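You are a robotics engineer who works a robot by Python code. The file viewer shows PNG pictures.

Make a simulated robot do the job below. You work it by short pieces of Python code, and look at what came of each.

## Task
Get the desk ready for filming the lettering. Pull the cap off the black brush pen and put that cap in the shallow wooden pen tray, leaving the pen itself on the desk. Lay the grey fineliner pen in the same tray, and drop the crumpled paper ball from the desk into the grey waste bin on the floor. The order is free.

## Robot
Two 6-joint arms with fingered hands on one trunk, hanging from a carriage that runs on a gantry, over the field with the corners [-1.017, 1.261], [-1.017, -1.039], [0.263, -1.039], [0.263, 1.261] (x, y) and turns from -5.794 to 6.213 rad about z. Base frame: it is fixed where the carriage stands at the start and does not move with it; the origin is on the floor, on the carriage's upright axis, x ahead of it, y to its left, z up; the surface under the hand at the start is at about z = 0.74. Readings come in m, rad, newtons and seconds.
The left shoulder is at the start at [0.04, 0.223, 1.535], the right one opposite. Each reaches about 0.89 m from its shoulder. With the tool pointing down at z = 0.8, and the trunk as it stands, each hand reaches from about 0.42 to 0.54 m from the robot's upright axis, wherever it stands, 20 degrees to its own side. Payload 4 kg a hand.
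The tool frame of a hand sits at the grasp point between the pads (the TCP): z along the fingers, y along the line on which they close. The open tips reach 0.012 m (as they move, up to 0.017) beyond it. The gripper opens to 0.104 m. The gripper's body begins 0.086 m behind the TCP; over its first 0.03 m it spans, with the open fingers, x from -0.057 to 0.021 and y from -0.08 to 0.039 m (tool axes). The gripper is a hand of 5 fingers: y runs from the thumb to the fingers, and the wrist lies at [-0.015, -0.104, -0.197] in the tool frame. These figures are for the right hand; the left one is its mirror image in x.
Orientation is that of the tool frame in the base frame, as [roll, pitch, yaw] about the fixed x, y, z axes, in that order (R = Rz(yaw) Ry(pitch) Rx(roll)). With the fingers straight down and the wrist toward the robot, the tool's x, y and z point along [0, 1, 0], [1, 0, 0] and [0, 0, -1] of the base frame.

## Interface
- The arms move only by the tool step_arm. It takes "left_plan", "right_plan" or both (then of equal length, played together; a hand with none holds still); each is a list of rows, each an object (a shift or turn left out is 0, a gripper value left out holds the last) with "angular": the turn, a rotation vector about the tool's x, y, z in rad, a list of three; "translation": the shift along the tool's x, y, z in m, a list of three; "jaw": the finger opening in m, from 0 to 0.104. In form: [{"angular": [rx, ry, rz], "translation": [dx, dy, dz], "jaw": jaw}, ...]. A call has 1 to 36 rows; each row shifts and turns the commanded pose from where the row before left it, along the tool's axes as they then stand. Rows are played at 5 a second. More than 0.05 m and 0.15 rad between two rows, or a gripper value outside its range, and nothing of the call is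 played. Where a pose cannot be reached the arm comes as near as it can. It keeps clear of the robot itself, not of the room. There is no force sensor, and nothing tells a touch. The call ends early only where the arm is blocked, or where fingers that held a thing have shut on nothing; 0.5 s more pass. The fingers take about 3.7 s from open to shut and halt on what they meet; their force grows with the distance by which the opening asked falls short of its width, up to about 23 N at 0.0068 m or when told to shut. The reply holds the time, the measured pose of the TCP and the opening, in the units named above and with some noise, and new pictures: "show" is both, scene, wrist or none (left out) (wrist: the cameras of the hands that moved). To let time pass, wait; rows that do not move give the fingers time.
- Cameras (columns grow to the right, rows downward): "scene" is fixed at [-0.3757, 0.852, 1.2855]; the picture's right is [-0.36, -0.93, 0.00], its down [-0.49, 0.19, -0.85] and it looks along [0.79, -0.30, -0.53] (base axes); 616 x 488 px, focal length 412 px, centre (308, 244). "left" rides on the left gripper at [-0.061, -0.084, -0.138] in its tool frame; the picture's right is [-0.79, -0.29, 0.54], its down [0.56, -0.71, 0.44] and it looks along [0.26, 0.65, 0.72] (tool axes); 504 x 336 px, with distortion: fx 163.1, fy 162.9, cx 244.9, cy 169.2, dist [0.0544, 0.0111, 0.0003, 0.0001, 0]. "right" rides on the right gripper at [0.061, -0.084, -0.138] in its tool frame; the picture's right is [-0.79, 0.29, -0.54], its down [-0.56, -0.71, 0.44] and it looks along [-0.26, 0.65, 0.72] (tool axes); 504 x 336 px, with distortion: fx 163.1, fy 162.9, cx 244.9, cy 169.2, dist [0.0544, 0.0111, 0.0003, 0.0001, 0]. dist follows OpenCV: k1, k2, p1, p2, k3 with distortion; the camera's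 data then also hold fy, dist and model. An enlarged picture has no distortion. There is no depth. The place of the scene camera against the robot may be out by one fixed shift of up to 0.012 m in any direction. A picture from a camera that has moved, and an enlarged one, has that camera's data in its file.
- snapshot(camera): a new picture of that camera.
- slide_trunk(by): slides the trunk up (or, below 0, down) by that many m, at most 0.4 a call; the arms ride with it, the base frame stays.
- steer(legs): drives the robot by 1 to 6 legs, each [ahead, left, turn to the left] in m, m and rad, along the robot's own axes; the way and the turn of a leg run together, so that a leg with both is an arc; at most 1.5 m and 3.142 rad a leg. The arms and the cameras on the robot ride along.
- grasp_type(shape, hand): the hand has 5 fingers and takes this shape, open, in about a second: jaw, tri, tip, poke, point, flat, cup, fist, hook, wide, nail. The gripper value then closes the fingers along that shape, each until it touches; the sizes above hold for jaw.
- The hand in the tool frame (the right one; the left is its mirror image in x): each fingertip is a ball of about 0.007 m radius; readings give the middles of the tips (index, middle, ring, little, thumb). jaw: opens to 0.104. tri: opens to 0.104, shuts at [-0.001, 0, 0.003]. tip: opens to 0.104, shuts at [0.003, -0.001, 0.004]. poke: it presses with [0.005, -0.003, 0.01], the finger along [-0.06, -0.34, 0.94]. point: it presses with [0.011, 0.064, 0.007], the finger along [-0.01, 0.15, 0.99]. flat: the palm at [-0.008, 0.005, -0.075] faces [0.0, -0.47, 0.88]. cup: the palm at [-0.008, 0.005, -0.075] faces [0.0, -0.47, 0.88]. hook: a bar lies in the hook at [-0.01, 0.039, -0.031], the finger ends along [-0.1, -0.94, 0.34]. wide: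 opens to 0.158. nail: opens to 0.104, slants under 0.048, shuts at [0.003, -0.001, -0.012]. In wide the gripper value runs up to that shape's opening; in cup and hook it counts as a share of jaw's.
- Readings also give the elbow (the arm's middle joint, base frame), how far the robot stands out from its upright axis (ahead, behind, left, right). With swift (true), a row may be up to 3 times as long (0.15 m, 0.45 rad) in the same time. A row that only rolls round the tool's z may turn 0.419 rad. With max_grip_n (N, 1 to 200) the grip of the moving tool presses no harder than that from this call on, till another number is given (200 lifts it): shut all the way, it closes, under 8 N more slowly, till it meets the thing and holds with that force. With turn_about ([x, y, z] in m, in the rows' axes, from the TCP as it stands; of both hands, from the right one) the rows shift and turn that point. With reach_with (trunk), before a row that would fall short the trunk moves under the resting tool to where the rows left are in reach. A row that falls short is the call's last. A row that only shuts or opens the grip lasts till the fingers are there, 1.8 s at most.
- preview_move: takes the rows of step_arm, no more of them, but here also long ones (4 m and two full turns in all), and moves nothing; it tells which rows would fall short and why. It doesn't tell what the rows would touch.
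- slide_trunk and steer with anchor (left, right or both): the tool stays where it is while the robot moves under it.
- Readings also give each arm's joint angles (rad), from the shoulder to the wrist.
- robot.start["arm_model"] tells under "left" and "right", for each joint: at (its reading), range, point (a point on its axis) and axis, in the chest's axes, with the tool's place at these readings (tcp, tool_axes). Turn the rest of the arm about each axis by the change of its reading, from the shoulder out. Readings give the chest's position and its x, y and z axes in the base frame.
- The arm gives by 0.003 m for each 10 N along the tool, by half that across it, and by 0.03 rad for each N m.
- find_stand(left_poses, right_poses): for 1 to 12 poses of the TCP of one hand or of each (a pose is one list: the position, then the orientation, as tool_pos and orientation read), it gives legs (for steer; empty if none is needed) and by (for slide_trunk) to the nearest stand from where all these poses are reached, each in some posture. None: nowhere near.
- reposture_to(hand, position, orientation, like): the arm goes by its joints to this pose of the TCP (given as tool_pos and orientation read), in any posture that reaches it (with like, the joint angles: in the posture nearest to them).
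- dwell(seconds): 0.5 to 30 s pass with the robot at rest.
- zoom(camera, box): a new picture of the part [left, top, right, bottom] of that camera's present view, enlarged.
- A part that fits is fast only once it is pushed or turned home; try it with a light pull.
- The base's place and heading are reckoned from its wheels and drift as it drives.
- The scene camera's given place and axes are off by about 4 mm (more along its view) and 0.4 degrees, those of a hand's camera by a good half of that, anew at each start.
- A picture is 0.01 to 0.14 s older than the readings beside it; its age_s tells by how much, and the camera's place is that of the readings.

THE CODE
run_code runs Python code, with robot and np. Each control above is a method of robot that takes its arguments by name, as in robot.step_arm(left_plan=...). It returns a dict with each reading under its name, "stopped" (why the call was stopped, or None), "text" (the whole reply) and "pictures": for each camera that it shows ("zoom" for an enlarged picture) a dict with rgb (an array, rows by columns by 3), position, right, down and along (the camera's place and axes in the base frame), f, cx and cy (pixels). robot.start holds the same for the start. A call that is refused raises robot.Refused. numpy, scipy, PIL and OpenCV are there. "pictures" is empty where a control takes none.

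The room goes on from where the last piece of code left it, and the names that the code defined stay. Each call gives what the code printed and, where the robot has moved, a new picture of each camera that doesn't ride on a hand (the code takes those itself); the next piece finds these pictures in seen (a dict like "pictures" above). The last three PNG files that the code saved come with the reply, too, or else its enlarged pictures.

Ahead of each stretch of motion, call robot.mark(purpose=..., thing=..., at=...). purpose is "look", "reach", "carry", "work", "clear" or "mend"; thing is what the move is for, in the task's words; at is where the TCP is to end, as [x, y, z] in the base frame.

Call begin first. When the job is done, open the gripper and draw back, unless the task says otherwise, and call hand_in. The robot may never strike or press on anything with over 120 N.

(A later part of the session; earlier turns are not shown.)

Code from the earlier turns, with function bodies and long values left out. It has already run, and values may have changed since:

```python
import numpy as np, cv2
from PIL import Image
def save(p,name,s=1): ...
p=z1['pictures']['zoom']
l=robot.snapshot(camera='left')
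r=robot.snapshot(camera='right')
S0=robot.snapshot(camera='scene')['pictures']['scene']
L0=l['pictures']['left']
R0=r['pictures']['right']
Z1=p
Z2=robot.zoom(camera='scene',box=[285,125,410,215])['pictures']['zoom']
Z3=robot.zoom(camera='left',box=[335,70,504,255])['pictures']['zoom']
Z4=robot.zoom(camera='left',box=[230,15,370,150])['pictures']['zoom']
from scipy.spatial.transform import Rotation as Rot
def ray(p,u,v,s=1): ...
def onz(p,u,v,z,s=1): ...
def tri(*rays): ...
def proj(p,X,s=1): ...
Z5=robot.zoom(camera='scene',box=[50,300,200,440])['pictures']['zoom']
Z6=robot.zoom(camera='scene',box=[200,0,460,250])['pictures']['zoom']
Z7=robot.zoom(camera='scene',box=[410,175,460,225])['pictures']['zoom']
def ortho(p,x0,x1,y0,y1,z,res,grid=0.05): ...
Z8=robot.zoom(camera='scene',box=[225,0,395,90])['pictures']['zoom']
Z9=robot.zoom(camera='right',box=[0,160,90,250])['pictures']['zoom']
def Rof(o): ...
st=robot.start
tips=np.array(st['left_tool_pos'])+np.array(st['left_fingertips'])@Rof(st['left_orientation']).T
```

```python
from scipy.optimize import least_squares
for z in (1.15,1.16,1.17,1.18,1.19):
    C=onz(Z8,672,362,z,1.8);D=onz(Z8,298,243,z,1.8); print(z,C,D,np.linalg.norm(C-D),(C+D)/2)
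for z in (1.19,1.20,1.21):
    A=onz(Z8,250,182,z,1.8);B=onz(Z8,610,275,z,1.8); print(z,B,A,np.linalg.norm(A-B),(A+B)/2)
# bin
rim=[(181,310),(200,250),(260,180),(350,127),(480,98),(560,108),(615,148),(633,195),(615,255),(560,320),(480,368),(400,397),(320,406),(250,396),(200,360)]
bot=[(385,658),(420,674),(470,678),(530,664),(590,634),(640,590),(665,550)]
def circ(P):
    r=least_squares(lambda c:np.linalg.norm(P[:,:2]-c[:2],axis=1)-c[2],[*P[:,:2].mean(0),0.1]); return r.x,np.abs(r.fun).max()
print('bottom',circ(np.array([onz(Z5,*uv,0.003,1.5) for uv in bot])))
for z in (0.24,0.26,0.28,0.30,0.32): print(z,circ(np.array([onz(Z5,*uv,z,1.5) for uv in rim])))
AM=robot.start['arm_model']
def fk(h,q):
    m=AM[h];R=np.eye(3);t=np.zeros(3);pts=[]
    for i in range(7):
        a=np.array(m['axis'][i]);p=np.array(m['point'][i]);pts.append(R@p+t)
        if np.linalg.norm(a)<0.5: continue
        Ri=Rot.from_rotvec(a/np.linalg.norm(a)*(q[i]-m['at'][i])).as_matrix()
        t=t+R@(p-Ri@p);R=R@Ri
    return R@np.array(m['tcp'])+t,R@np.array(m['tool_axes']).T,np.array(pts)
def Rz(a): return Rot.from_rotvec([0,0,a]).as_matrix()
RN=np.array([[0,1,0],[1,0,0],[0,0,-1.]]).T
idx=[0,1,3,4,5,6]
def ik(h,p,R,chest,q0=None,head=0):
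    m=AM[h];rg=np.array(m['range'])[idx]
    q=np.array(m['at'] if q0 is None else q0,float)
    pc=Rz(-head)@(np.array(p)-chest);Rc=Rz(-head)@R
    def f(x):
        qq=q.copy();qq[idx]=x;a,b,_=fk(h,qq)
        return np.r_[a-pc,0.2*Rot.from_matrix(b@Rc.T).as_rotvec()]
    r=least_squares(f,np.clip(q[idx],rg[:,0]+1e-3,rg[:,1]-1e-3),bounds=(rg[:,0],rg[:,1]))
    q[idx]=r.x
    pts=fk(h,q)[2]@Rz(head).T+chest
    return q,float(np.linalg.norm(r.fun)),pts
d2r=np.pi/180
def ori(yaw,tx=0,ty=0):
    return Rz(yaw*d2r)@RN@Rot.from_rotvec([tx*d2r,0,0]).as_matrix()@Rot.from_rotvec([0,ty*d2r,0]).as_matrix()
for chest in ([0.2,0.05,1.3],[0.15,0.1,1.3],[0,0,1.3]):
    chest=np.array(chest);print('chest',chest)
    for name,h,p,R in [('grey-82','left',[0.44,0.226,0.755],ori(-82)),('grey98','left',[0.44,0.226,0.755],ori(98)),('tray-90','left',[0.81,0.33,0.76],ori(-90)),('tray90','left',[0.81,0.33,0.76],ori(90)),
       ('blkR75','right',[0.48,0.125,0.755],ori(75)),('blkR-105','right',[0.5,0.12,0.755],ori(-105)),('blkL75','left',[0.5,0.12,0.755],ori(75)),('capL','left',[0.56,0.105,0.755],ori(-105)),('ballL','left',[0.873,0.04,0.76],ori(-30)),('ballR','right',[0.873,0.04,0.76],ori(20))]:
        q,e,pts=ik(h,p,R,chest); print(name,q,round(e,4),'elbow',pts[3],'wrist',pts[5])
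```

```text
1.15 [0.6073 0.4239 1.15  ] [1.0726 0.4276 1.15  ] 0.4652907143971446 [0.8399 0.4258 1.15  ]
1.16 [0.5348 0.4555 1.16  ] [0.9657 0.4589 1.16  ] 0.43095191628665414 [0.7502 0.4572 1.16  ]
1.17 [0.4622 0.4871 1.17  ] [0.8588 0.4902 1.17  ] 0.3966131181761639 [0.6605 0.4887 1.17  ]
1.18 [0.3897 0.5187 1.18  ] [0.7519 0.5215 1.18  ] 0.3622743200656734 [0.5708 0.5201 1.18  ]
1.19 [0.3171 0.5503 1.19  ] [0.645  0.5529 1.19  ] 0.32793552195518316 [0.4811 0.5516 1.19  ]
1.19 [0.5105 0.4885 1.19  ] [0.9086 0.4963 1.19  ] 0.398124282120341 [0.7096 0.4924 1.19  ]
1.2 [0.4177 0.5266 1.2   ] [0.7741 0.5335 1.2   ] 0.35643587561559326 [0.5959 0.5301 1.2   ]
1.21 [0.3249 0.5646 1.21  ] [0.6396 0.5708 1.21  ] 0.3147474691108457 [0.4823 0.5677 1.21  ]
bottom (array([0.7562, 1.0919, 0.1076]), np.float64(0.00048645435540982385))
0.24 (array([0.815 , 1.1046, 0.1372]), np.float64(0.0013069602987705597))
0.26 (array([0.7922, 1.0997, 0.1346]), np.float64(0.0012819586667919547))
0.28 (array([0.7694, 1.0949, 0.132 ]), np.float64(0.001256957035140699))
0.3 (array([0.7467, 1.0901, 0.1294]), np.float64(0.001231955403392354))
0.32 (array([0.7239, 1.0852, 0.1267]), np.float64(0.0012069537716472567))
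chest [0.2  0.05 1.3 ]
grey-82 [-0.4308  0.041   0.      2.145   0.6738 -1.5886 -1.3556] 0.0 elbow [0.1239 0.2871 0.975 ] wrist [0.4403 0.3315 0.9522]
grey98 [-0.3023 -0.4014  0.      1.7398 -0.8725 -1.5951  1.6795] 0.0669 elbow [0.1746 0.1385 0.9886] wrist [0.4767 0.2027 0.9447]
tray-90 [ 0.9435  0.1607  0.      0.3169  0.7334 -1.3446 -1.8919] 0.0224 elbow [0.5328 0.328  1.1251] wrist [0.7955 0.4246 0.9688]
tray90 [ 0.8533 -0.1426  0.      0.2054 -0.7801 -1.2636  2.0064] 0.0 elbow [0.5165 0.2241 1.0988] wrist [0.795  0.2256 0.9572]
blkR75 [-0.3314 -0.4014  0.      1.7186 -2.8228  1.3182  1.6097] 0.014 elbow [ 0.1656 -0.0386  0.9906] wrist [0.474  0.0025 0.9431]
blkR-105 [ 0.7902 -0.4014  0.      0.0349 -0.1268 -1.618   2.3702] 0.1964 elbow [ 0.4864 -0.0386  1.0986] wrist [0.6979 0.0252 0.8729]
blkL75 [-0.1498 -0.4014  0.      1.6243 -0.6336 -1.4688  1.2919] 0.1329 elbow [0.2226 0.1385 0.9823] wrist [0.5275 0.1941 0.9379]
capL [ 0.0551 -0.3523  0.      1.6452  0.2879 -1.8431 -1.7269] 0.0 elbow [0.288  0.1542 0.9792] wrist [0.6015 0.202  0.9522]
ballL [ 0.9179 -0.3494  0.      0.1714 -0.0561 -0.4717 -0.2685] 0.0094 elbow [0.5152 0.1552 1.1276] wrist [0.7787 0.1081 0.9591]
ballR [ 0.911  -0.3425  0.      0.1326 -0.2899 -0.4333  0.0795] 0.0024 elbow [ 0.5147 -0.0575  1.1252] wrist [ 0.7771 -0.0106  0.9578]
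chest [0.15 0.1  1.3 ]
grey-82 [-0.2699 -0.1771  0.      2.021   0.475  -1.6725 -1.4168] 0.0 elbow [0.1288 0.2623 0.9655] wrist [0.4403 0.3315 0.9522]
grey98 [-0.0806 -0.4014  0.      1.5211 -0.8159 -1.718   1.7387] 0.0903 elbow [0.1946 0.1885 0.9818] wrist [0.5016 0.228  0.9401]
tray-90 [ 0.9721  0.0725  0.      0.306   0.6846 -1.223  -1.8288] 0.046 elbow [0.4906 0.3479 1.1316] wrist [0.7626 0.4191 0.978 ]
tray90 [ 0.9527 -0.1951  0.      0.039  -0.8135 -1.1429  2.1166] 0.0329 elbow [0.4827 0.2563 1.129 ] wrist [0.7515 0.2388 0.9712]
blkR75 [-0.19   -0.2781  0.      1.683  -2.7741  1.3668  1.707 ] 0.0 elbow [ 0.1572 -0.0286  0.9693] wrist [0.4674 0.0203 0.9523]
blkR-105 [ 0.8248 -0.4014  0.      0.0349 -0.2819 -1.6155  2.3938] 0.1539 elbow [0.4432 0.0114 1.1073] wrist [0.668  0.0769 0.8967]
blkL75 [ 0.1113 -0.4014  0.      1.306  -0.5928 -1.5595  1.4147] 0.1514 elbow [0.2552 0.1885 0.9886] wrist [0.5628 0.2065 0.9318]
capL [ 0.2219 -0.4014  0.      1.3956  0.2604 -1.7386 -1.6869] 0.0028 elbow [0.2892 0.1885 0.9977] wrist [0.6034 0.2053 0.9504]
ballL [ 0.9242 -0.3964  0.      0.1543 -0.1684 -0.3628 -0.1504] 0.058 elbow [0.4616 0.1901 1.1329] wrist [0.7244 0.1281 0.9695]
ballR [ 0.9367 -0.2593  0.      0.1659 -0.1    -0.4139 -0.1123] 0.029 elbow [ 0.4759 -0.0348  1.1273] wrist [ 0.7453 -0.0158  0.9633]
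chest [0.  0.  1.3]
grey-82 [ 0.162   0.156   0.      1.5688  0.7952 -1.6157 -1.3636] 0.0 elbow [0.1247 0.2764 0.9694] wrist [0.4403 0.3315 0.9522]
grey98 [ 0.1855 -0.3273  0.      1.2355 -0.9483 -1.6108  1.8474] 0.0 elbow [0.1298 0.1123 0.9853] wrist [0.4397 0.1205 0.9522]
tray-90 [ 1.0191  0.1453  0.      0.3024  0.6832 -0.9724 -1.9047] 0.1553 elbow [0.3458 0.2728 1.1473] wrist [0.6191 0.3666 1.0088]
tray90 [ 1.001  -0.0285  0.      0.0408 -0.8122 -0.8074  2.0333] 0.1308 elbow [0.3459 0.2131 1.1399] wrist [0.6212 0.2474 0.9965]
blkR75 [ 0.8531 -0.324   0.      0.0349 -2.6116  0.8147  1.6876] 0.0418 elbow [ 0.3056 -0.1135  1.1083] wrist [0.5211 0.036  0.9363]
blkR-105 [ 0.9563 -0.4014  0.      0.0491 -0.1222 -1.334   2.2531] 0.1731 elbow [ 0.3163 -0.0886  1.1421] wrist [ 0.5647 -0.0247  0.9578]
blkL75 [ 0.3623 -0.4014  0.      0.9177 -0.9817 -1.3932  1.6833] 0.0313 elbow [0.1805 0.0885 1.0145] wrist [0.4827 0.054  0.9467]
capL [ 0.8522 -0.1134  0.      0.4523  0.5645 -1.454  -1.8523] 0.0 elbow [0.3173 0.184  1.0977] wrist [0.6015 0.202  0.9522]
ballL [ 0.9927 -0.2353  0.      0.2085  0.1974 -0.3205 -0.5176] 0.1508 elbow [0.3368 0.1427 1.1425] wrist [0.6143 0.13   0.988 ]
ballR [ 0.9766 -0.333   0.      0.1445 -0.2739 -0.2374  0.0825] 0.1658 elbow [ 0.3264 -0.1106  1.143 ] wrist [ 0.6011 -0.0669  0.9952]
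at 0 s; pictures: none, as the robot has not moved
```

```python
qR=[0.2,-0.3,0,1.3,-0.3,-1.7,1.6]; qL=[0.2,0,0,1.3,0.5,-1.6,-1.6]
print(ori(-105,-20,0), ori(-105,0,12))
for chest in ([0,0.12,1.27],[0,0.15,1.27],[0.0,0.15,1.33],[0.0,0.18,1.27]):
    chest=np.array(chest);print('chest',chest)
    for name,h,p,R in [('blkR75','right',[0.483,0.125,0.755],ori(75)),('liftR','right',[0.483,0.125,0.80],ori(75)),('capL','left',[0.558,0.105,0.80],ori(-105,-20,-12)),('pullL','left',[0.61,0.091,0.80],ori(-105,-20,-12))]:
        q,e,pts=ik(h,p,R,chest,qR if h=='right' else qL); print(name,q,round(e,4),'elbow',pts[3],'wrist',pts[5])
for chest in ([0.23,0.1,1.27],[0.23,0.06,1.27],[0.25,0.08,1.31]):
    chest=np.array(chest);print('chest',chest)
    for name,h,p,R in [('grey','left',[0.44,0.226,0.755],ori(-82)),('greyup','left',[0.45,0.23,0.82],ori(-82)),('tray','left',[0.81,0.35,0.76],ori(-90)),('traycap','left',[0.82,0.315,0.765],ori(-95)),('ball','right',[0.873,0.04,0.76],ori(20,-15))]:
        q,e,pts=ik(h,p,R,chest,None if h=='right' else qL); print(name,q,round(e,4),'elbow',pts[3],'wrist',pts[5])
Z10=robot.zoom(camera='scene',box=[90,420,200,488])['pictures']['zoom']; save(Z10,'z10.png',1)
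Z11=robot.zoom(camera='left',box=[400,75,490,150])['pictures']['zoom']; save(Z11,'z11.png',2)
a=ortho(Z11,0.44,0.64,0.04,0.17,0.748,0.00025,0.02);b=ortho(Z9,0.44,0.64,0.04,0.17,0.748,0.00025,0.02);c=ortho(Z7,0.44,0.64,0.04,0.17,0.752,0.00025,0.02)
Image.fromarray(np.clip(np.hstack([a,b,c])*1.5,0,255).astype(np.uint8)).save('o2.png')
```

```text
[[ 0.9659 -0.2432 -0.0885]
 [-0.2588 -0.9077 -0.3304]
 [ 0.      0.342  -0.9397]] [[ 0.9448 -0.2588  0.2008]
 [-0.2532 -0.9659 -0.0538]
 [ 0.2079  0.     -0.9781]]
chest [0.   0.12 1.27]
blkR75 [ 0.2844 -0.4014  0.      1.3995  0.2414 -1.4859 -1.2297] 0.0057 elbow [0.1579 0.0314 0.9744] wrist [0.4744 0.0135 0.9491]
liftR [ 0.3073 -0.4014  0.      1.5082  0.2756 -1.6216 -1.1831] 0.0153 elbow [0.1647 0.0314 0.9772] wrist [0.4813 0.002  0.9889]
capL [ 0.9928 -0.1995  0.      0.3274  0.8389 -1.5716 -1.699 ] 0.0248 elbow [0.339  0.2748 1.1111] wrist [0.6209 0.253  0.9589]
pullL [ 1.0223 -0.2127  0.      0.3235  0.8248 -1.4626 -1.6899] 0.0569 elbow [0.3428 0.2703 1.1204] wrist [0.6285 0.245  0.9762]
chest [0.   0.15 1.27]
blkR75 [ 0.2659 -0.3599  0.      1.456   0.2617 -1.5195 -1.2341] 0.0 elbow [0.1538 0.0481 0.9672] wrist [0.4704 0.0203 0.9523]
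liftR [ 0.2771 -0.3973  0.      1.5765  0.2249 -1.645  -1.1966] 0.0 elbow [0.1559 0.0601 0.9731] wrist [0.4704 0.0203 0.9973]
capL [ 0.9919 -0.2434  0.      0.3239  0.8254 -1.526  -1.6761] 0.0281 elbow [0.3361 0.29   1.1126] wrist [0.6165 0.2549 0.9604]
pullL [ 1.0204 -0.2544  0.      0.3203  0.8128 -1.4176 -1.6683] 0.0604 elbow [0.3397 0.2863 1.1216] wrist [0.6237 0.2483 0.9771]
chest [0.   0.15 1.33]
blkR75 [ 0.2825 -0.3122  0.      1.2526  0.3179 -1.341  -1.2929] 0.0 elbow [0.1604 0.0326 1.0239] wrist [0.4704 0.0203 0.9523]
liftR [ 0.2664 -0.3477  0.      1.4103  0.2748 -1.4763 -1.2475] 0.0 elbow [0.1544 0.0442 1.0258] wrist [0.4704 0.0203 0.9973]
capL [ 0.9141 -0.2416  0.      0.3183  0.7974 -1.4054 -1.7519] 0.0484 elbow [0.3231 0.2906 1.15  ] wrist [0.5905 0.2573 0.9758]
pullL [ 0.9434 -0.2548  0.      0.3148  0.7867 -1.303  -1.7398] 0.08 elbow [0.3273 0.2862 1.159 ] wrist [0.5991 0.2492 0.9925]
chest [0.   0.18 1.27]
blkR75 [ 0.2598 -0.2911  0.      1.4939  0.3299 -1.5526 -1.2329] 0.0 elbow [0.1539 0.0557 0.9592] wrist [0.4704 0.0203 0.9523]
liftR [ 0.2728 -0.322   0.      1.6151  0.3011 -1.6783 -1.1872] 0.0 elbow [0.1571 0.0659 0.9638] wrist [0.4704 0.0203 0.9973]
capL [ 0.9906 -0.2869  0.      0.3203  0.8108 -1.4776 -1.6539] 0.0321 elbow [0.3326 0.3056 1.1144] wrist [0.6111 0.2573 0.9622]
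pullL [ 1.018  -0.2959  0.      0.3169  0.8    -1.3701 -1.6473] 0.0648 elbow [0.336  0.3026 1.1229] wrist [0.6179 0.252  0.9782]
chest [0.23 0.1  1.27]
grey [-0.5039 -0.2505  0.      2.2729  0.4327 -1.7288 -1.4803] 0.0 elbow [0.1355 0.2376 0.9635] wrist [0.4403 0.3315 0.9522]
greyup [-0.4365 -0.3034  0.      2.446   0.4027 -1.9563 -1.4036] 0.0 elbow [0.1586 0.2201 0.9596] wrist [0.4503 0.3355 1.0172]
tray [ 0.7681  0.138   0.      0.7289  0.7412 -1.5779 -1.6942] 0.0 elbow [0.5286 0.3703 1.0459] wrist [0.825  0.4544 0.9572]
traycap [ 0.8634  0.0723  0.      0.5736  0.685  -1.5538 -1.7686] 0.0 elbow [0.5505 0.3478 1.0699] wrist [0.8441 0.4177 0.9622]
ball [ 0.3957 -0.3154  0.      1.1221 -0.0139 -0.66   -0.3535] 0.0 elbow [ 0.424  -0.0163  0.9798] wrist [ 0.7353 -0.026   0.9236]
chest [0.23 0.06 1.27]
grey [-0.5225 -0.0105  0.      2.295   0.6325 -1.6531 -1.344 ] 0.0 elbow [0.1245 0.2793 0.9567] wrist [0.4403 0.3315 0.9522]
greyup [-0.4738  0.0286  0.      2.4772  0.6872 -1.8185 -1.1782] 0.0 elbow [0.14   0.2928 0.9501] wrist [0.4503 0.3355 1.0172]
tray [ 0.8474  0.1987  0.      0.5636  0.7677 -1.5531 -1.795 ] 0.0 elbow [0.5429 0.3509 1.0694] wrist [0.825  0.4544 0.9572]
traycap [ 0.9884  0.1326  0.      0.3148  0.7056 -1.4863 -1.9012] 0.0007 elbow [0.5715 0.3284 1.1076] wrist [0.8431 0.4175 0.9626]
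ball [ 0.4166 -0.3837  0.      1.0394 -0.1297 -0.5999 -0.2807] 0.0 elbow [ 0.4268 -0.0342  0.9905] wrist [ 0.7353 -0.026   0.9236]
chest [0.25 0.08 1.31]
grey [-0.5655 -0.1137  0.      2.1872  0.5478 -1.5646 -1.483 ] 0.0 elbow [0.1323 0.2639 1.0051] wrist [0.4403 0.3315 0.9522]
greyup [-0.5409 -0.1266  0.      2.3836  0.5459 -1.7566 -1.3732] 0.0 elbow [0.1402 0.2595 1.0018] wrist [0.4503 0.3355 1.0172]
tray [ 0.7652  0.1673  0.      0.5918  0.7636 -1.4912 -1.8066] 0.0 elbow [0.5469 0.3603 1.0862] wrist [0.825  0.4544 0.9572]
traycap [ 0.9216  0.1022  0.      0.3132  0.7064 -1.4167 -1.9212] 0.0 elbow [0.581  0.3381 1.1271] wrist [0.844  0.4177 0.9622]
ball [ 0.3622 -0.3394  0.      1.0215 -0.0494 -0.5277 -0.3424] 0.0 elbow [ 0.4333 -0.0285  1.0173] wrist [ 0.7353 -0.026   0.9236]
at 0 s; pictures: z10.png, z11.png, o2.png
```

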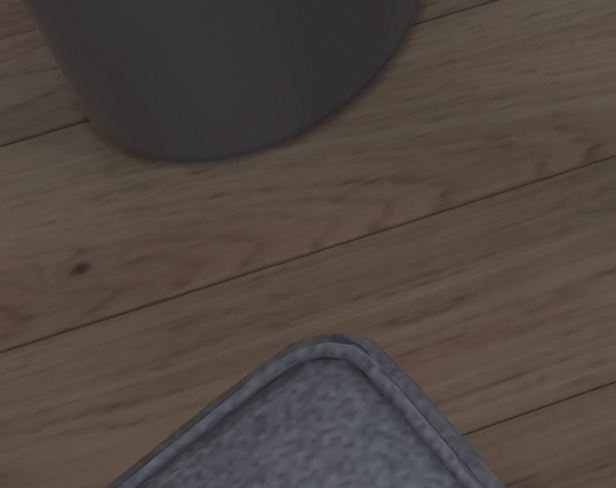

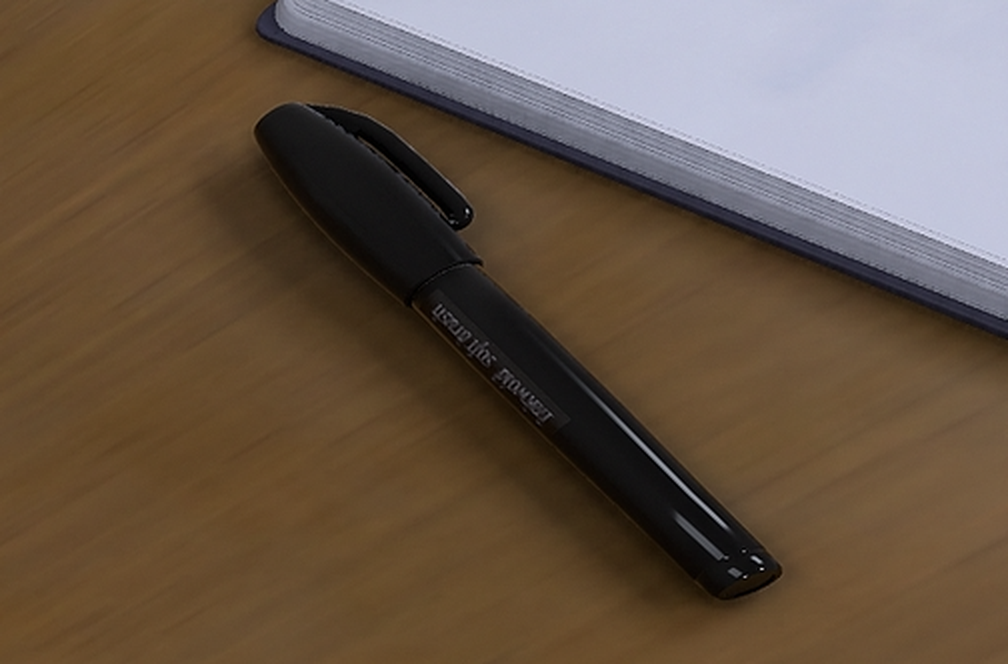

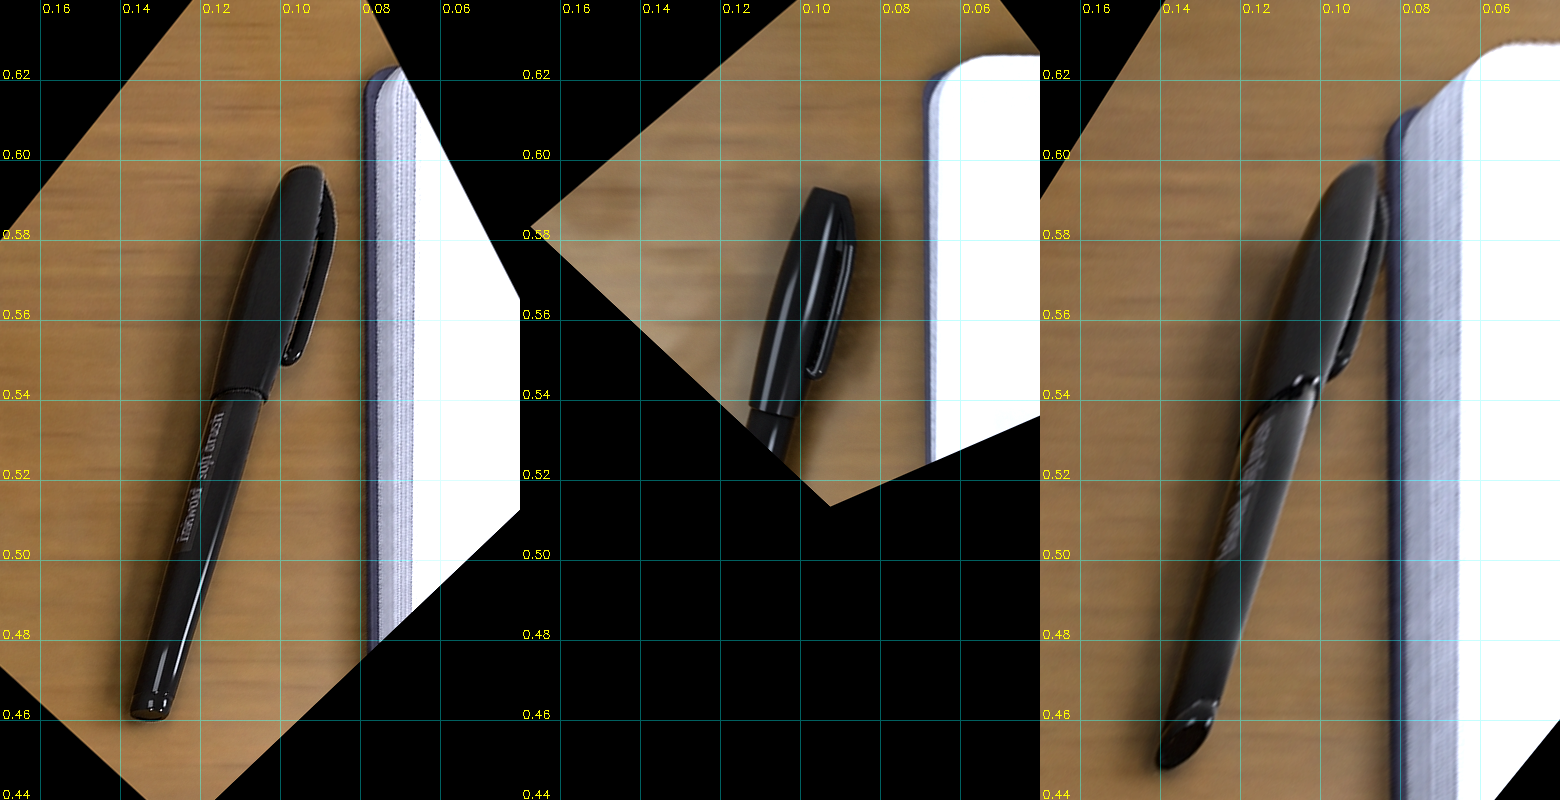

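```python
from scipy.interpolate import PchipInterpolator, CubicSpline
from scipy.spatial.transform import RotationSpline, Slerp
ST=dict(robot.start); CMD={}
def meas(h): return np.array(ST[h+'_tool_pos']),Rof(ST[h+'_orientation'])
def sync(hs=('left','right')):
    for h in hs: CMD[h]=meas(h)
sync()
def upd(r,hs=('left','right'),tips=False):
    ST.update({k:v for k,v in r.items() if k!='pictures'})
    print('t',r.get('time_s'),'stopped:',r['stopped'],'chest',ST['chest position'],'base',ST['robot x, y, heading'])
    for h in hs:
        p,R=meas(h)
        print(h,p,'err',(p-CMD[h][0])*1000,'rot',Rot.from_matrix(R@CMD[h][1].T).as_rotvec(),'w',ST[h+'_width'],'q',ST[h+'_joint angles'],'elbow',ST[h+'_elbow'])
        if tips: print('   tips',ST[h+'_fingertips'])
    return r
def path(h,wps,n,ts=None,ease=True):
    P=np.array([CMD[h][0]]+[np.array(w[0],float) for w in wps]); Rs=Rot.from_matrix([CMD[h][1]]+[w[1] for w in wps])
    if ts is None:
        d=np.linalg.norm(np.diff(P,axis=0),axis=1)+0.15*(Rs[:-1].inv()*Rs[1:]).magnitude()+1e-6
        ts=np.r_[0,np.cumsum(d)]/d.sum()
    u=np.arange(1,n+1)/n
    if ease: u=0.35*u+0.65*(3*u**2-2*u**3)
    u=np.clip(u,0,ts[-1])
    return list(zip(PchipInterpolator(ts,P)(u),Slerp(ts,Rs)(u).as_matrix()))
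def rows(h,poses,jaw=None):
    p,R=CMD[h];out=[]
    for i,(p2,R2) in enumerate(poses):
        row={'translation':[float(v) for v in R.T@(p2-p)],'angular':[float(v) for v in Rot.from_matrix(R.T@R2).as_rotvec()]}
        if jaw is not None:
            j=jaw[i] if hasattr(jaw,'__len__') else jaw
            if j is not None: row['jaw']=float(j)
        out.append(row);p,R=p2,R2
    return out
def plans(L=None,R=None,jl=None,jr=None):
    kw={}
    if L: kw['left_plan']=rows('left',L,jl)
    if R: kw['right_plan']=rows('right',R,jr)
    return kw
def prev(L=None,R=None,jl=None,jr=None):
    kw=plans(L,R,jl,jr)
    for k,v in kw.items(): print(k,len(v),'max step',max(np.linalg.norm(r['translation']) for r in v).round(4),max(np.linalg.norm(r['angular']) for r in v).round(3))
    r=robot.preview_move(**kw); print(r['text']); return r
def go(L=None,R=None,jl=None,jr=None,tips=True,**k):
    r=robot.step_arm(**plans(L,R,jl,jr),**k)
    if L: CMD['left']=L[-1]
    if R: CMD['right']=R[-1]
    upd(r,[h for h,a in (('left',L),('right',R)) if a],tips)
    if r['stopped']: print(r['text']); sync()
    return r
def chk(h,poses,chest=None,step=2,head=0):
    q=ST[h+'_joint angles']; chest=np.array(ST['chest position'] if chest is None else chest)
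    for i,(p,R) in enumerate(poses):
        q,e,pts=ik(h,p,R,chest,q,head)
        if i%step==0 or i==len(poses)-1: print(i,p,q,round(e,4),'el',pts[3],'wr',pts[5])
chest=np.array([0.10,0.17,1.29])
for name,h,p,R in [('blkR75','right',[0.483,0.125,0.755],ori(74)),('liftR','right',[0.483,0.125,0.79],ori(74)),('capL','left',[0.56,0.103,0.79],ori(-106,-25,-12)),('pullL','left',[0.61,0.089,0.79],ori(-106,-25,-12))]:
    q,e,pts=ik(h,p,R,chest,[0.2,-0.3,0,1.3,0.3,-1.5,-1.2] if h=='right' else qL); print(name,q,round(e,4),'elbow',pts[3],'wrist',pts[5])
robot.mark(purpose='reach',thing='black brush pen',at=[0.483,0.125,0.755])
upd(robot.grasp_type(shape='tri',hand='right'),['right'],True)
upd(robot.grasp_type(shape='tri',hand='left'),['left'],True)
r=upd(robot.steer(legs=[[0.11,0.175,0.0]],anchor='both')); print(r['text'])
```

```text
blkR75 [-0.0383 -0.4014  0.      1.766   0.2294 -1.5648 -1.3237] 0.0012 elbow [0.1581 0.0814 0.9723] wrist [0.4692 0.019  0.9516]
liftR [-0.0209 -0.4014  0.      1.8568  0.2573 -1.6763 -1.286 ] 0.009 elbow [0.1637 0.0814 0.9727] wrist [0.4733 0.009  0.9821]
capL [ 0.6939 -0.2839  0.      0.6746  0.8398 -1.7017 -1.6281] 0.0 elbow [0.3745 0.2966 1.0554] wrist [0.6617 0.2557 0.9179]
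pullL [ 0.9045 -0.2814  0.      0.3289  0.8717 -1.5083 -1.7343] 0.0224 elbow [0.4186 0.2974 1.1094] wrist [0.6831 0.248  0.9342]
t 0.9 stopped: None chest [-0.0001, -0.0002, 1.5355] base [-0.0009, -0.0002, -0.005]
right [ 0.617  -0.0835  0.9108] err [0.  0.1 0.1] rot [0. 0. 0.] w 0.1037 q [0.604, -0.271, 0.0, 0.347, -0.747, -0.403, 0.693] elbow [0.2546, -0.1315, 1.2757]
   tips [[0.0111, 0.0581, 0.0029], [-0.0102, 0.0588, 0.0039], [-0.026, -0.0069, -0.0497], [-0.0421, -0.0097, -0.0551], [-0.0005, -0.0593, 0.0015]]
t 1.8 stopped: None chest [-0.0001, -0.0002, 1.5355] base [-0.0009, -0.0002, -0.005]
left [0.4405 0.4149 0.9643] err [0.  0.  0.1] rot [0. 0. 0.] w 0.104 q [-0.126, 0.405, 0.0, 1.604, 0.391, -0.829, 0.017] elbow [0.0303, 0.3581, 1.2176]
   tips [[-0.0109, 0.0578, 0.0032], [0.0107, 0.0591, 0.0041], [0.0258, -0.0069, -0.0501], [0.0417, -0.0099, -0.0555], [0.0003, -0.059, 0.002]]
t 3.2 stopped: None chest [0.0135, 0.0195, 1.5363] base [0.011, 0.0219, -0.005]
left [0.4405 0.415  0.964 ] err [ 0.   0.1 -0.2] rot [0. 0. 0.] w 0.104 q [-0.169, 0.363, 0.0, 1.663, 0.333, -0.843, 0.044] elbow [0.0308, 0.3655, 1.2139]
right [ 0.6168 -0.0831  0.911 ] err [-0.2  0.5  0.3] rot [0. 0. 0.] w 0.1037 q [0.494, -0.262, 0.0, 0.583, -0.569, -0.492, 0.473] elbow [0.2364, -0.1137, 1.2534]
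time_s: 3.2
left_tool_pos: [0.4405, 0.415, 0.964]
left_orientation: [3.141, 0.001, 1.571]
left_width: 0.104
left_shape: tri
left_fingertips: [[-0.0109, 0.0578, 0.0032], [0.0107, 0.0591, 0.0041], [0.0259, -0.0071, -0.0542], [0.0419, -0.0097, -0.0617], [-0.0004, -0.0605, 0.002]]
left_joint angles: [-0.169, 0.363, 0.0, 1.663, 0.333, -0.843, 0.044]
left_elbow: [0.0308, 0.3655, 1.2139]
right_tool_pos: [0.6168, -0.0831, 0.911]
right_orientation: [-3.142, 0.0, 1.57]
right_width: 0.1037
right_shape: tri
right_fingertips: [[0.0111, 0.0581, 0.0029], [-0.0102, 0.0588, 0.0039], [-0.026, -0.0065, -0.0547], [-0.0424, -0.0105, -0.0625], [0.0002, -0.0604, 0.0017]]
right_joint angles: [0.494, -0.262, 0.0, 0.583, -0.569, -0.492, 0.473]
right_elbow: [0.2364, -0.1137, 1.2534]
trunk travel left (down, up): [-0.788, 0.012]
robot x, y, heading: [0.011, 0.0219, -0.005]
stands out: [0.68, 0.094, 0.456, 0.291]
chest position: [0.0135, 0.0195, 1.5363]
chest axes: [[1.0, 0.0, 0.0], [0.0, 1.0, 0.0001], [0.0, -0.0001, 1.0]]
cut short: leg 1
at 3 s; pictures: scene
```

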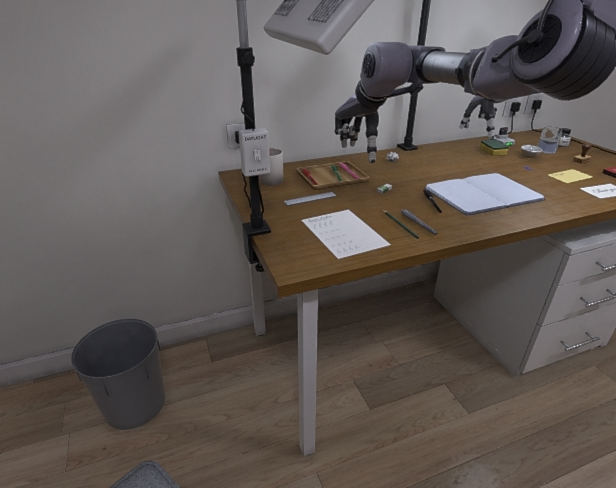

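```python
ch=np.array(ST['chest position'])
for chest in ([0.11,0.19,1.29],[0.06,0.18,1.25]):
    off=ch-np.array(chest); print('--- chest',chest)
    R_=path('right',[(np.array([0.483,0.125,0.755])+off,ori(74))],14); R_+= [(np.array([0.483,0.125,0.78])+off,ori(74))]*6
    L_=path('left',[(np.array([0.56,0.2,0.85])+off,ori(-106,-25,-12))],14)+[(np.array([0.56,0.2,0.85])*(1-a)+a*np.array([0.563,0.102,0.78])+off,ori(-106,-25,-12)) for a in np.arange(1,7)/6]
    prev(L_,R_,0.03,0.02)
Z=robot.zoom(camera='scene',box=[310,70,410,170])['pictures']['zoom']; save(Z,'z.png',1.6)
```

```text
--- chest [0.11, 0.19, 1.29]
left_plan 20 max step 0.0384 0.182
right_plan 20 max step 0.025 0.122
left hand would fall short: row 13 (row 13: the arm would meet the other arm; short by 0.018 m and 0.087 rad; the last pose is in reach with the trunk moved by -0.15 m; with reach_with the robot looks for a place from which the rows are in reach)
right hand would fall short: row 1, 2, 3, 4, 5, 6, 7, 8, 9, 10, 11, 12, 13 (row 1: the arm would meet the robot's body; short by 0.009 m and 0.052 rad; another posture of the arm reaches the last pose; with reach_with the robot looks for a place from which the rows are in reach)
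left fingertips at the last pose, as now bent (base frame): [[0.441, -0.117, 1.05], [0.459, -0.126, 1.045], [0.509, -0.054, 1.067], [0.527, -0.055, 1.068], [0.481, -0.018, 0.999]]
right fingertips at the last pose, as now bent (base frame): [[0.392, 0.013, 1.024], [0.412, 0.008, 1.023], [0.409, -0.06, 1.082], [0.424, -0.067, 1.089], [0.37, -0.103, 1.025]]
--- chest [0.06, 0.18, 1.25]
left_plan 20 max step 0.0395 0.182
right_plan 20 max step 0.025 0.122
left hand would fall short: row 16, 20 (row 16: the arm would meet the other arm; short by 0.014 m and 0.0 rad; the last pose is in reach with the trunk moved by -0.15 m; with reach_with the robot looks for a place from which the rows are in reach)
right hand would fall short: row 1, 2, 3, 4, 5, 6, 7, 8, 9, 10, 11, 12, 13, 14, 15, 16 (row 1: the arm would meet the robot's body; short by 0.007 m and 0.035 rad; another posture of the arm reaches the last pose; with reach_with the robot looks for a place from which the rows are in reach)
left fingertips at the last pose, as now bent (base frame): [[0.491, -0.107, 1.09], [0.51, -0.116, 1.085], [0.559, -0.044, 1.107], [0.577, -0.045, 1.109], [0.531, -0.008, 1.039]]
right fingertips at the last pose, as now bent (base frame): [[0.442, 0.023, 1.064], [0.462, 0.018, 1.063], [0.46, -0.05, 1.122], [0.474, -0.057, 1.129], [0.42, -0.094, 1.065]]
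at 3 s; pictures: scene, z.png
```

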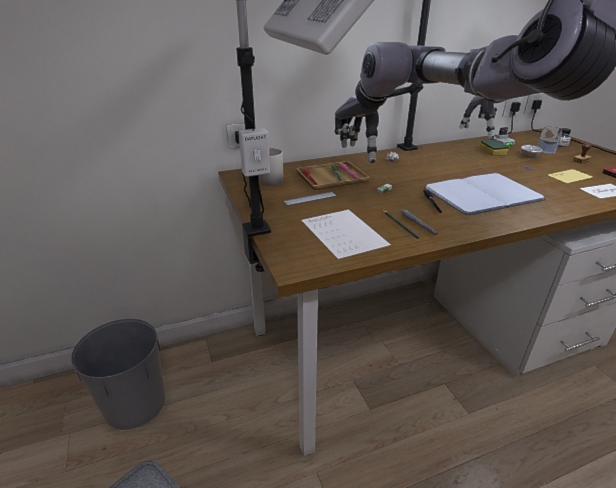

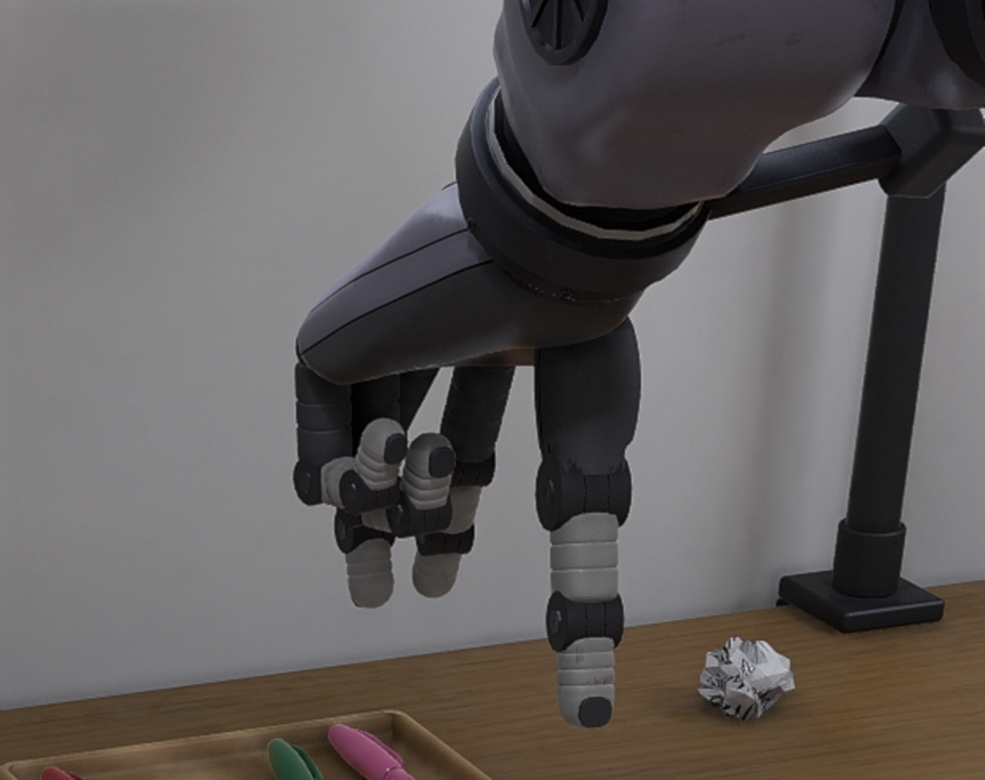

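```python
import time
def joint_path(h,q1,n=10):
    q0=np.array(ST[h+'_joint angles']);out=[]
    for a in np.arange(1,n+1)/n:
        p,R,_=fk(h,q0+(np.array(q1)-q0)*a); out.append((p+np.array(ST['chest position']),R))
    return out
t0=time.time()
for pitch in (-0.5,-0.2,0.0,0.25,0.5,0.75,1.0):
    base=np.array([pitch,0.0,0,1.2,-0.3,-0.9,0.3])
    P=joint_path('right',base,12)
    rolls=np.arange(-0.1,-0.401,-0.02)
    for ro in rolls:
        q=base.copy();q[1]=ro;p,R,_=fk('right',q);P.append((p+ch,R))
    r=robot.preview_move(right_plan=rows('right',P))
    print(pitch,r['text'].split('\n')[0][:150])
print(dict(zip(range(13,40),rolls.round(2))),time.time()-t0, r.keys())
```

```text
-0.5 right hand would fall short: row 1, 2, 3, 4, 5, 6, 7, 8, 9, 10, 11, 12, 13, 14, 15, 16, 17, 18, 19, 20, 21, 22, 23, 24, 25, 26, 27, 28 (row 1: the arm
-0.2 right hand would fall short: row 19, 20, 21, 22, 23, 24, 25, 26, 27, 28 (row 19: the arm would meet the robot's body; short by 0.014 m and 0.017 rad; 
0.0 right hand would fall short: row 19, 20, 21, 22, 23, 24, 25, 26, 27, 28 (row 19: the arm would meet the robot's body; short by 0.012 m and 0.017 rad; 
0.25 right hand would fall short: row 18, 19, 20, 21, 22, 23, 24, 25, 26, 27, 28 (row 18: the arm would meet the robot's body; short by 0.004 m and 0.0 rad
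0.5 right hand would fall short: row 22, 23, 24, 25, 26, 27, 28 (row 22: the arm would meet the robot's body; short by 0.007 m and 0.017 rad; the last pos
0.75 right hand would fall short: row 26, 27, 28 (row 26: the arm would meet the robot's body; short by 0.003 m and 0.0 rad; the last pose is in reach with
1.0 every row is in reach
{13: np.float64(-0.1), 14: np.float64(-0.12), 15: np.float64(-0.14), 16: np.float64(-0.16), 17: np.float64(-0.18), 18: np.float64(-0.2), 19: np.float64(-0.22), 20: np.float64(-0.24), 21: np.float64(-0.26), 22: np.float64(-0.28), 23: np.float64(-0.3), 24: np.float64(-0.32), 25: np.float64(-0.34), 26: np.float64(-0.36), 27: np.float64(-0.38), 28: np.float64(-0.4)} 6.113033294677734 dict_keys(['stopped', 'text', 'every row is in reach', 'right fingertips at the last pose, as now bent (base frame)', 'pictures'])
at 3 s; pictures: scene
```

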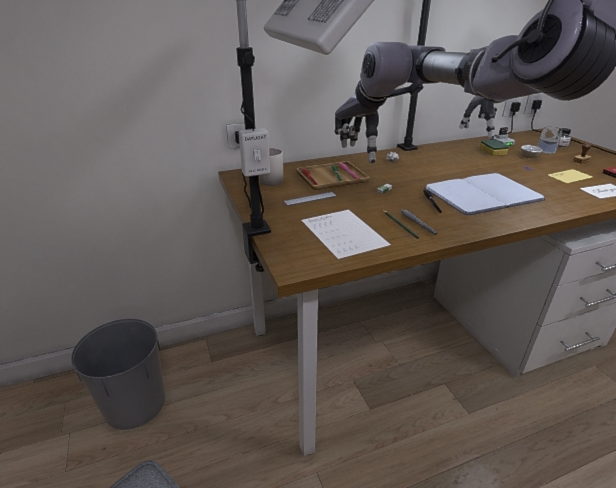

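```python
def marg(q,e):
    return round(min(q[1]-(-0.18-0.32*max(0,q[0]-0.25)),q[1]+0.40,(2.0-abs(q[5]))*0.5,(q[3]-0.45)*0.3,(2.5-q[3])*0.5)-20*e,3)
qR=[0.2,-0.2,0,1.3,0.3,-1.5,-1.2]; qL=[0.5,-0.1,0,1.0,0.8,-1.7,-1.6]
def meet(pR,yaw,rollR,rollL,sep=0.082,tilt=-12):
    a=np.array([np.cos(yaw*d2r),np.sin(yaw*d2r),0])
    return (np.array(pR),ori(90+yaw,-rollR)),(np.array(pR)+a*sep,ori(-90+yaw,-rollL,tilt)),a
for bx,by,hd,bz in [(0.08,0.23,0,1.30),(0.08,0.25,0,1.30),(0.08,0.22,0,1.36),(0.1,0.17,10,1.32),(0.1,0.30,-8,1.30),(0.12,0.23,0,1.36)]:
    chest=np.array([bx,by,bz]);print('---',chest,hd)
    q,e,pts=ik('right',[0.481,0.126,0.753],ori(74),chest,qR,hd*d2r);print('pick',marg(q,e),q)
    q,e,pts=ik('right',[0.481,0.126,0.80],ori(74),chest,qR,hd*d2r);print('above',marg(q,e),q)
    for pR,yaw,rR,rL in [([0.48,0.17,0.80],0,10,28),([0.47,0.19,0.80],0,15,22),([0.47,0.16,0.80],10,10,28)]:
        A,B,a=meet(pR,yaw,rR,rL)
        o=[]
        for h,(p,R) in (('right',A),('left',B),('right',(A[0]-0.02*a,A[1])),('left',(B[0]+0.035*a,B[1]))):
            q,e,pts=ik(h,p,R,chest,qR if h=='right' else qL,hd*d2r);o.append(marg(q,e))
            if len(o)==2: ql=q;el=pts[3]
        print(pR,yaw,rR,rL,np.array(o),ql,el)
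```

```text
--- [0.08 0.23 1.3 ] 0
pick -0.024 [ 0.0071 -0.2044  0.      1.7369  0.4161 -1.5617 -1.2736]
above -0.056 [ 0.0176 -0.2355  0.      1.8731  0.3883 -1.6984 -1.2209]
[0.48, 0.17, 0.8] 0 10 28 [-0.037  0.035 -0.052  0.029] [ 0.5321 -0.2353  0.      0.954   0.9464 -1.5851 -1.4523] [0.3158 0.3727 1.027 ]
[0.47, 0.19, 0.8] 0 15 22 [-0.042 -0.001 -0.057  0.077] [ 0.4655 -0.2503  0.      1.109   0.8249 -1.6501 -1.3735] [0.2967 0.3677 1.0157]
[0.47, 0.16, 0.8] 10 10 28 [-0.01  -0.036 -0.012  0.043] [ 0.349  -0.2476  0.      1.2392  0.9166 -1.5165 -1.3147] [0.2625 0.3686 0.9968]
--- [0.08 0.25 1.3 ] 0
pick 0.037 [ 0.0053 -0.1433  0.      1.7496  0.4762 -1.5671 -1.2597]
above 0.015 [ 0.0155 -0.1654  0.      1.8875  0.4584 -1.7011 -1.1965]
[0.48, 0.17, 0.8] 0 10 28 [ 0.026  0.007  0.015 -0.032] [ 0.5485 -0.2685  0.      0.9134  0.9222 -1.5519 -1.4585] [0.3188 0.3817 1.0327]
[0.47, 0.19, 0.8] 0 15 22 [ 0.021 -0.033  0.01   0.051] [ 0.4772 -0.2862  0.      1.0757  0.7943 -1.621  -1.3762] [0.2985 0.3758 1.0206]
[0.47, 0.16, 0.8] 10 10 28 [ 0.049 -0.072  0.042  0.011] [ 0.3583 -0.2863  0.      1.2101  0.8813 -1.4918 -1.3209] [0.2641 0.3758 1.0015]
--- [0.08 0.22 1.36] 0
pick -0.015 [ 0.0252 -0.1946  0.      1.5235  0.4334 -1.3816 -1.3507]
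above -0.045 [ 0.0087 -0.2252  0.      1.6881  0.3961 -1.5193 -1.2947]
[0.48, 0.17, 0.8] 0 10 28 [-0.029 -0.101 -0.041 -0.463] [ 0.759  -0.186   0.      0.3479  1.0415 -1.3705 -1.7824] [0.3747 0.3793 1.1355]
[0.47, 0.19, 0.8] 0 15 22 [-0.032  0.081 -0.044 -0.199] [ 0.5681 -0.2005  0.      0.7501  0.8793 -1.4879 -1.5755] [0.3269 0.3744 1.092 ]
[0.47, 0.16, 0.8] 10 10 28 [-0.008  0.045 -0.009  0.037] [ 0.4308 -0.1926  0.      0.9297  0.9966 -1.3919 -1.5092] [0.2885 0.3771 1.0657]
--- [0.1  0.17 1.32] 10
pick -0.04 [-0.1367 -0.2196  0.      1.8151  0.3766 -1.4178 -1.1857]
above -0.079 [-0.1333 -0.2587  0.      1.9578  0.3357 -1.5585 -1.1454]
[0.48, 0.17, 0.8] 0 10 28 [-0.041  0.031 -0.067 -0.279] [ 0.6409 -0.2736  0.      0.6773  0.9069 -1.6022 -1.6337] [0.3358 0.3436 1.0725]
[0.47, 0.19, 0.8] 0 15 22 [-0.05  -0.017 -0.077 -0.017] [ 0.5359 -0.2887  0.      0.9076  0.7794 -1.6816 -1.5334] [0.3092 0.3338 1.0518]
[0.47, 0.16, 0.8] 10 10 28 [-0.005 -0.046 -0.017  0.036] [ 0.4081 -0.2767  0.      1.0699  0.8946 -1.5863 -1.4584] [0.2737 0.3316 1.0282]
--- [0.1 0.3 1.3] -8
pick 0.034 [ 0.0486 -0.146   0.      1.7032  0.4941 -1.6425 -1.3671]
above 0.013 [ 0.0577 -0.1671  0.      1.8426  0.4825 -1.775  -1.2995]
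[0.48, 0.17, 0.8] 0 10 28 [ 0.011 -0.03   0.009  0.051] [ 0.3956 -0.2571  0.      1.1652  0.9139 -1.5194 -1.3432] [0.3131 0.4069 1.0046]
[0.47, 0.19, 0.8] 0 15 22 [ 0.011 -0.068  0.008  0.01 ] [ 0.3432 -0.2775  0.      1.2877  0.7867 -1.5854 -1.2739] [0.296  0.4024 0.9985]
[0.47, 0.16, 0.8] 10 10 28 [ 0.004 -0.105 -0.013 -0.025] [ 0.2368 -0.2855  0.      1.3857  0.859  -1.4282 -1.2388] [0.263  0.4044 0.9861]
--- [0.12 0.23 1.36] 0
pick -0.007 [-0.0916 -0.1875  0.      1.6518  0.4434 -1.4033 -1.3651]
above -0.04 [-0.1063 -0.2202  0.      1.813   0.4063 -1.5404 -1.3119]
[0.48, 0.17, 0.8] 0 10 28 [-0.025  0.021 -0.037 -0.071] [ 0.4649 -0.2282  0.      0.8591  0.9461 -1.5046 -1.5921] [0.3373 0.3751 1.0739]
[0.47, 0.19, 0.8] 0 15 22 [-0.028 -0.022 -0.04   0.055] [ 0.3803 -0.2442  0.      1.0419  0.8159 -1.5635 -1.4975] [0.312  0.3698 1.0612]
[0.47, 0.16, 0.8] 10 10 28 [-0.003 -0.048 -0.003  0.028] [ 0.2725 -0.2356  0.      1.1539  0.9343 -1.4374 -1.4557] [0.2792 0.3726 1.0459]
at 3 s; pictures: none, as the robot has not moved
```

```python
def test_meet(chest,pR,yaw,rR,rL,sep,tilt,verbose=True):
    chest=np.array(chest);off=np.array(ST['chest position'])-chest
    A,B,a=meet(pR,yaw,rR,rL,sep,tilt)
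    qa,ea,pa=ik('right',*A,chest,qR); qb,eb,pb=ik('left',B[0]+0.04*a,B[1],chest,qL); qc,ec,pc=ik('left',*B,chest,qL)
    qm=qb.copy();qm[1]+=0.3
    Rp=joint_path('right',qa,10);Lp=joint_path('left',qm,10)
    Lp+=[(B[0]+off+a*d,B[1]) for d in (0.04,0.03,0.02,0.015,0.01,0.005,0,-0.005,-0.01,-0.015,-0.02)]
    Rp+=[(A[0]+off,A[1])]*11
    r=robot.preview_move(**plans(Lp,Rp,0.025,0.01))
    print(pR,yaw,rR,rL,sep,tilt,'marg',marg(qa,ea),marg(qc,ec),marg(qb,eb),qa,qc,pc[3],pc[5])
    print('   ',[t[:170] for t in r['text'].split('\n') if 'fingertips' not in t])
test_meet([0.08,0.25,1.31],[0.48,0.17,0.79],0,12,28,0.082,-12)
test_meet([0.08,0.25,1.31],[0.48,0.17,0.79],0,12,28,0.082,0)
test_meet([0.08,0.255,1.29],[0.48,0.21,0.83],0,45,50,0.082,0)
test_meet([0.08,0.255,1.29],[0.48,0.21,0.83],0,45,50,0.082,-10)
test_meet([0.08,0.255,1.29],[0.48,0.21,0.83],-10,45,50,0.082,0)
```

```text
[0.48, 0.17, 0.79] 0 12 28 0.082 -12 marg 0.058 0.035 -0.246 [ 0.0793 -0.122   0.      1.7057  0.7442 -1.7225 -1.4194] [ 0.5955 -0.2554  0.      0.7689  0.9439 -1.4925 -1.538 ] [0.3318 0.386  1.0513] [0.6177 0.3513 0.9085]
    ['left hand would fall short: row 11, 12, 13, 21 (row 11: the arm is stretched; short by 0.092 m and 0.14 rad; the last pose is in reach with the trunk moved by -0.15 m; wi', "right hand would fall short: row 2, 3, 4, 5, 6, 7, 8, 9, 10, 11, 12, 13 (row 2: the arm would meet the robot's body; short by 0.021 m and 0.087 rad; another posture of th"]
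[0.48, 0.17, 0.79] 0 12 28 0.082 0 marg 0.058 -0.065 0.027 [ 0.0793 -0.122   0.      1.7057  0.7442 -1.7225 -1.4194] [ 0.3882 -0.2895  0.      1.1166  0.8693 -1.4363 -1.5622] [0.2728 0.3747 1.0162] [0.577  0.3548 0.9151]
    ['left hand would fall short: row 11, 13, 14, 15, 16, 17, 18, 19, 20, 21 (row 11: the arm would meet the other arm; short by 0.027 m and 0.035 rad; the last pose is in reac', "right hand would fall short: row 2, 3, 4, 5, 6, 7, 8, 9, 10, 11 (row 2: the arm would meet the robot's body; short by 0.021 m and 0.087 rad; another posture of the arm re"]
[0.48, 0.21, 0.83] 0 45 50 0.082 0 marg 0.208 0.112 0.124 [ 0.0789  0.0738  0.      1.6118  1.506  -1.5843 -1.4517] [ 0.372  -0.1071  0.      1.1548  1.4204 -1.5256 -1.6102] [0.2725 0.4412 0.9823] [0.577  0.4282 0.8768]
    ['every row is in reach']
[0.48, 0.21, 0.83] 0 45 50 0.082 -10 marg 0.208 0.131 -0.146 [ 0.0789  0.0738  0.      1.6118  1.506  -1.5843 -1.4517] [ 0.5325 -0.1036  0.      0.8871  1.4257 -1.6366 -1.6105] [0.3198 0.4424 1.0105] [0.611  0.4239 0.8732]
    ['left hand would fall short: row 11 (row 11: the arm is stretched; short by 0.053 m and 0.087 rad; the last pose is in reach with the trunk moved by -0.05 m; with reach_wi']
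[0.48, 0.21, 0.83] -10 45 50 0.082 0 marg 0.256 0.127 -0.167 [-0.0321  0.0758  0.      1.7356  1.482  -1.4057 -1.4117] [ 0.5448 -0.1327  0.      0.8728  1.3911 -1.6505 -1.7239] [0.3226 0.4324 1.014 ] [0.6134 0.4081 0.8768]
    ['left hand would fall short: row 11, 12 (row 11: the arm is stretched; short by 0.053 m and 0.087 rad; the last pose is in reach with the trunk moved by -0.1 m; with reach']
at 3 s; pictures: scene
```

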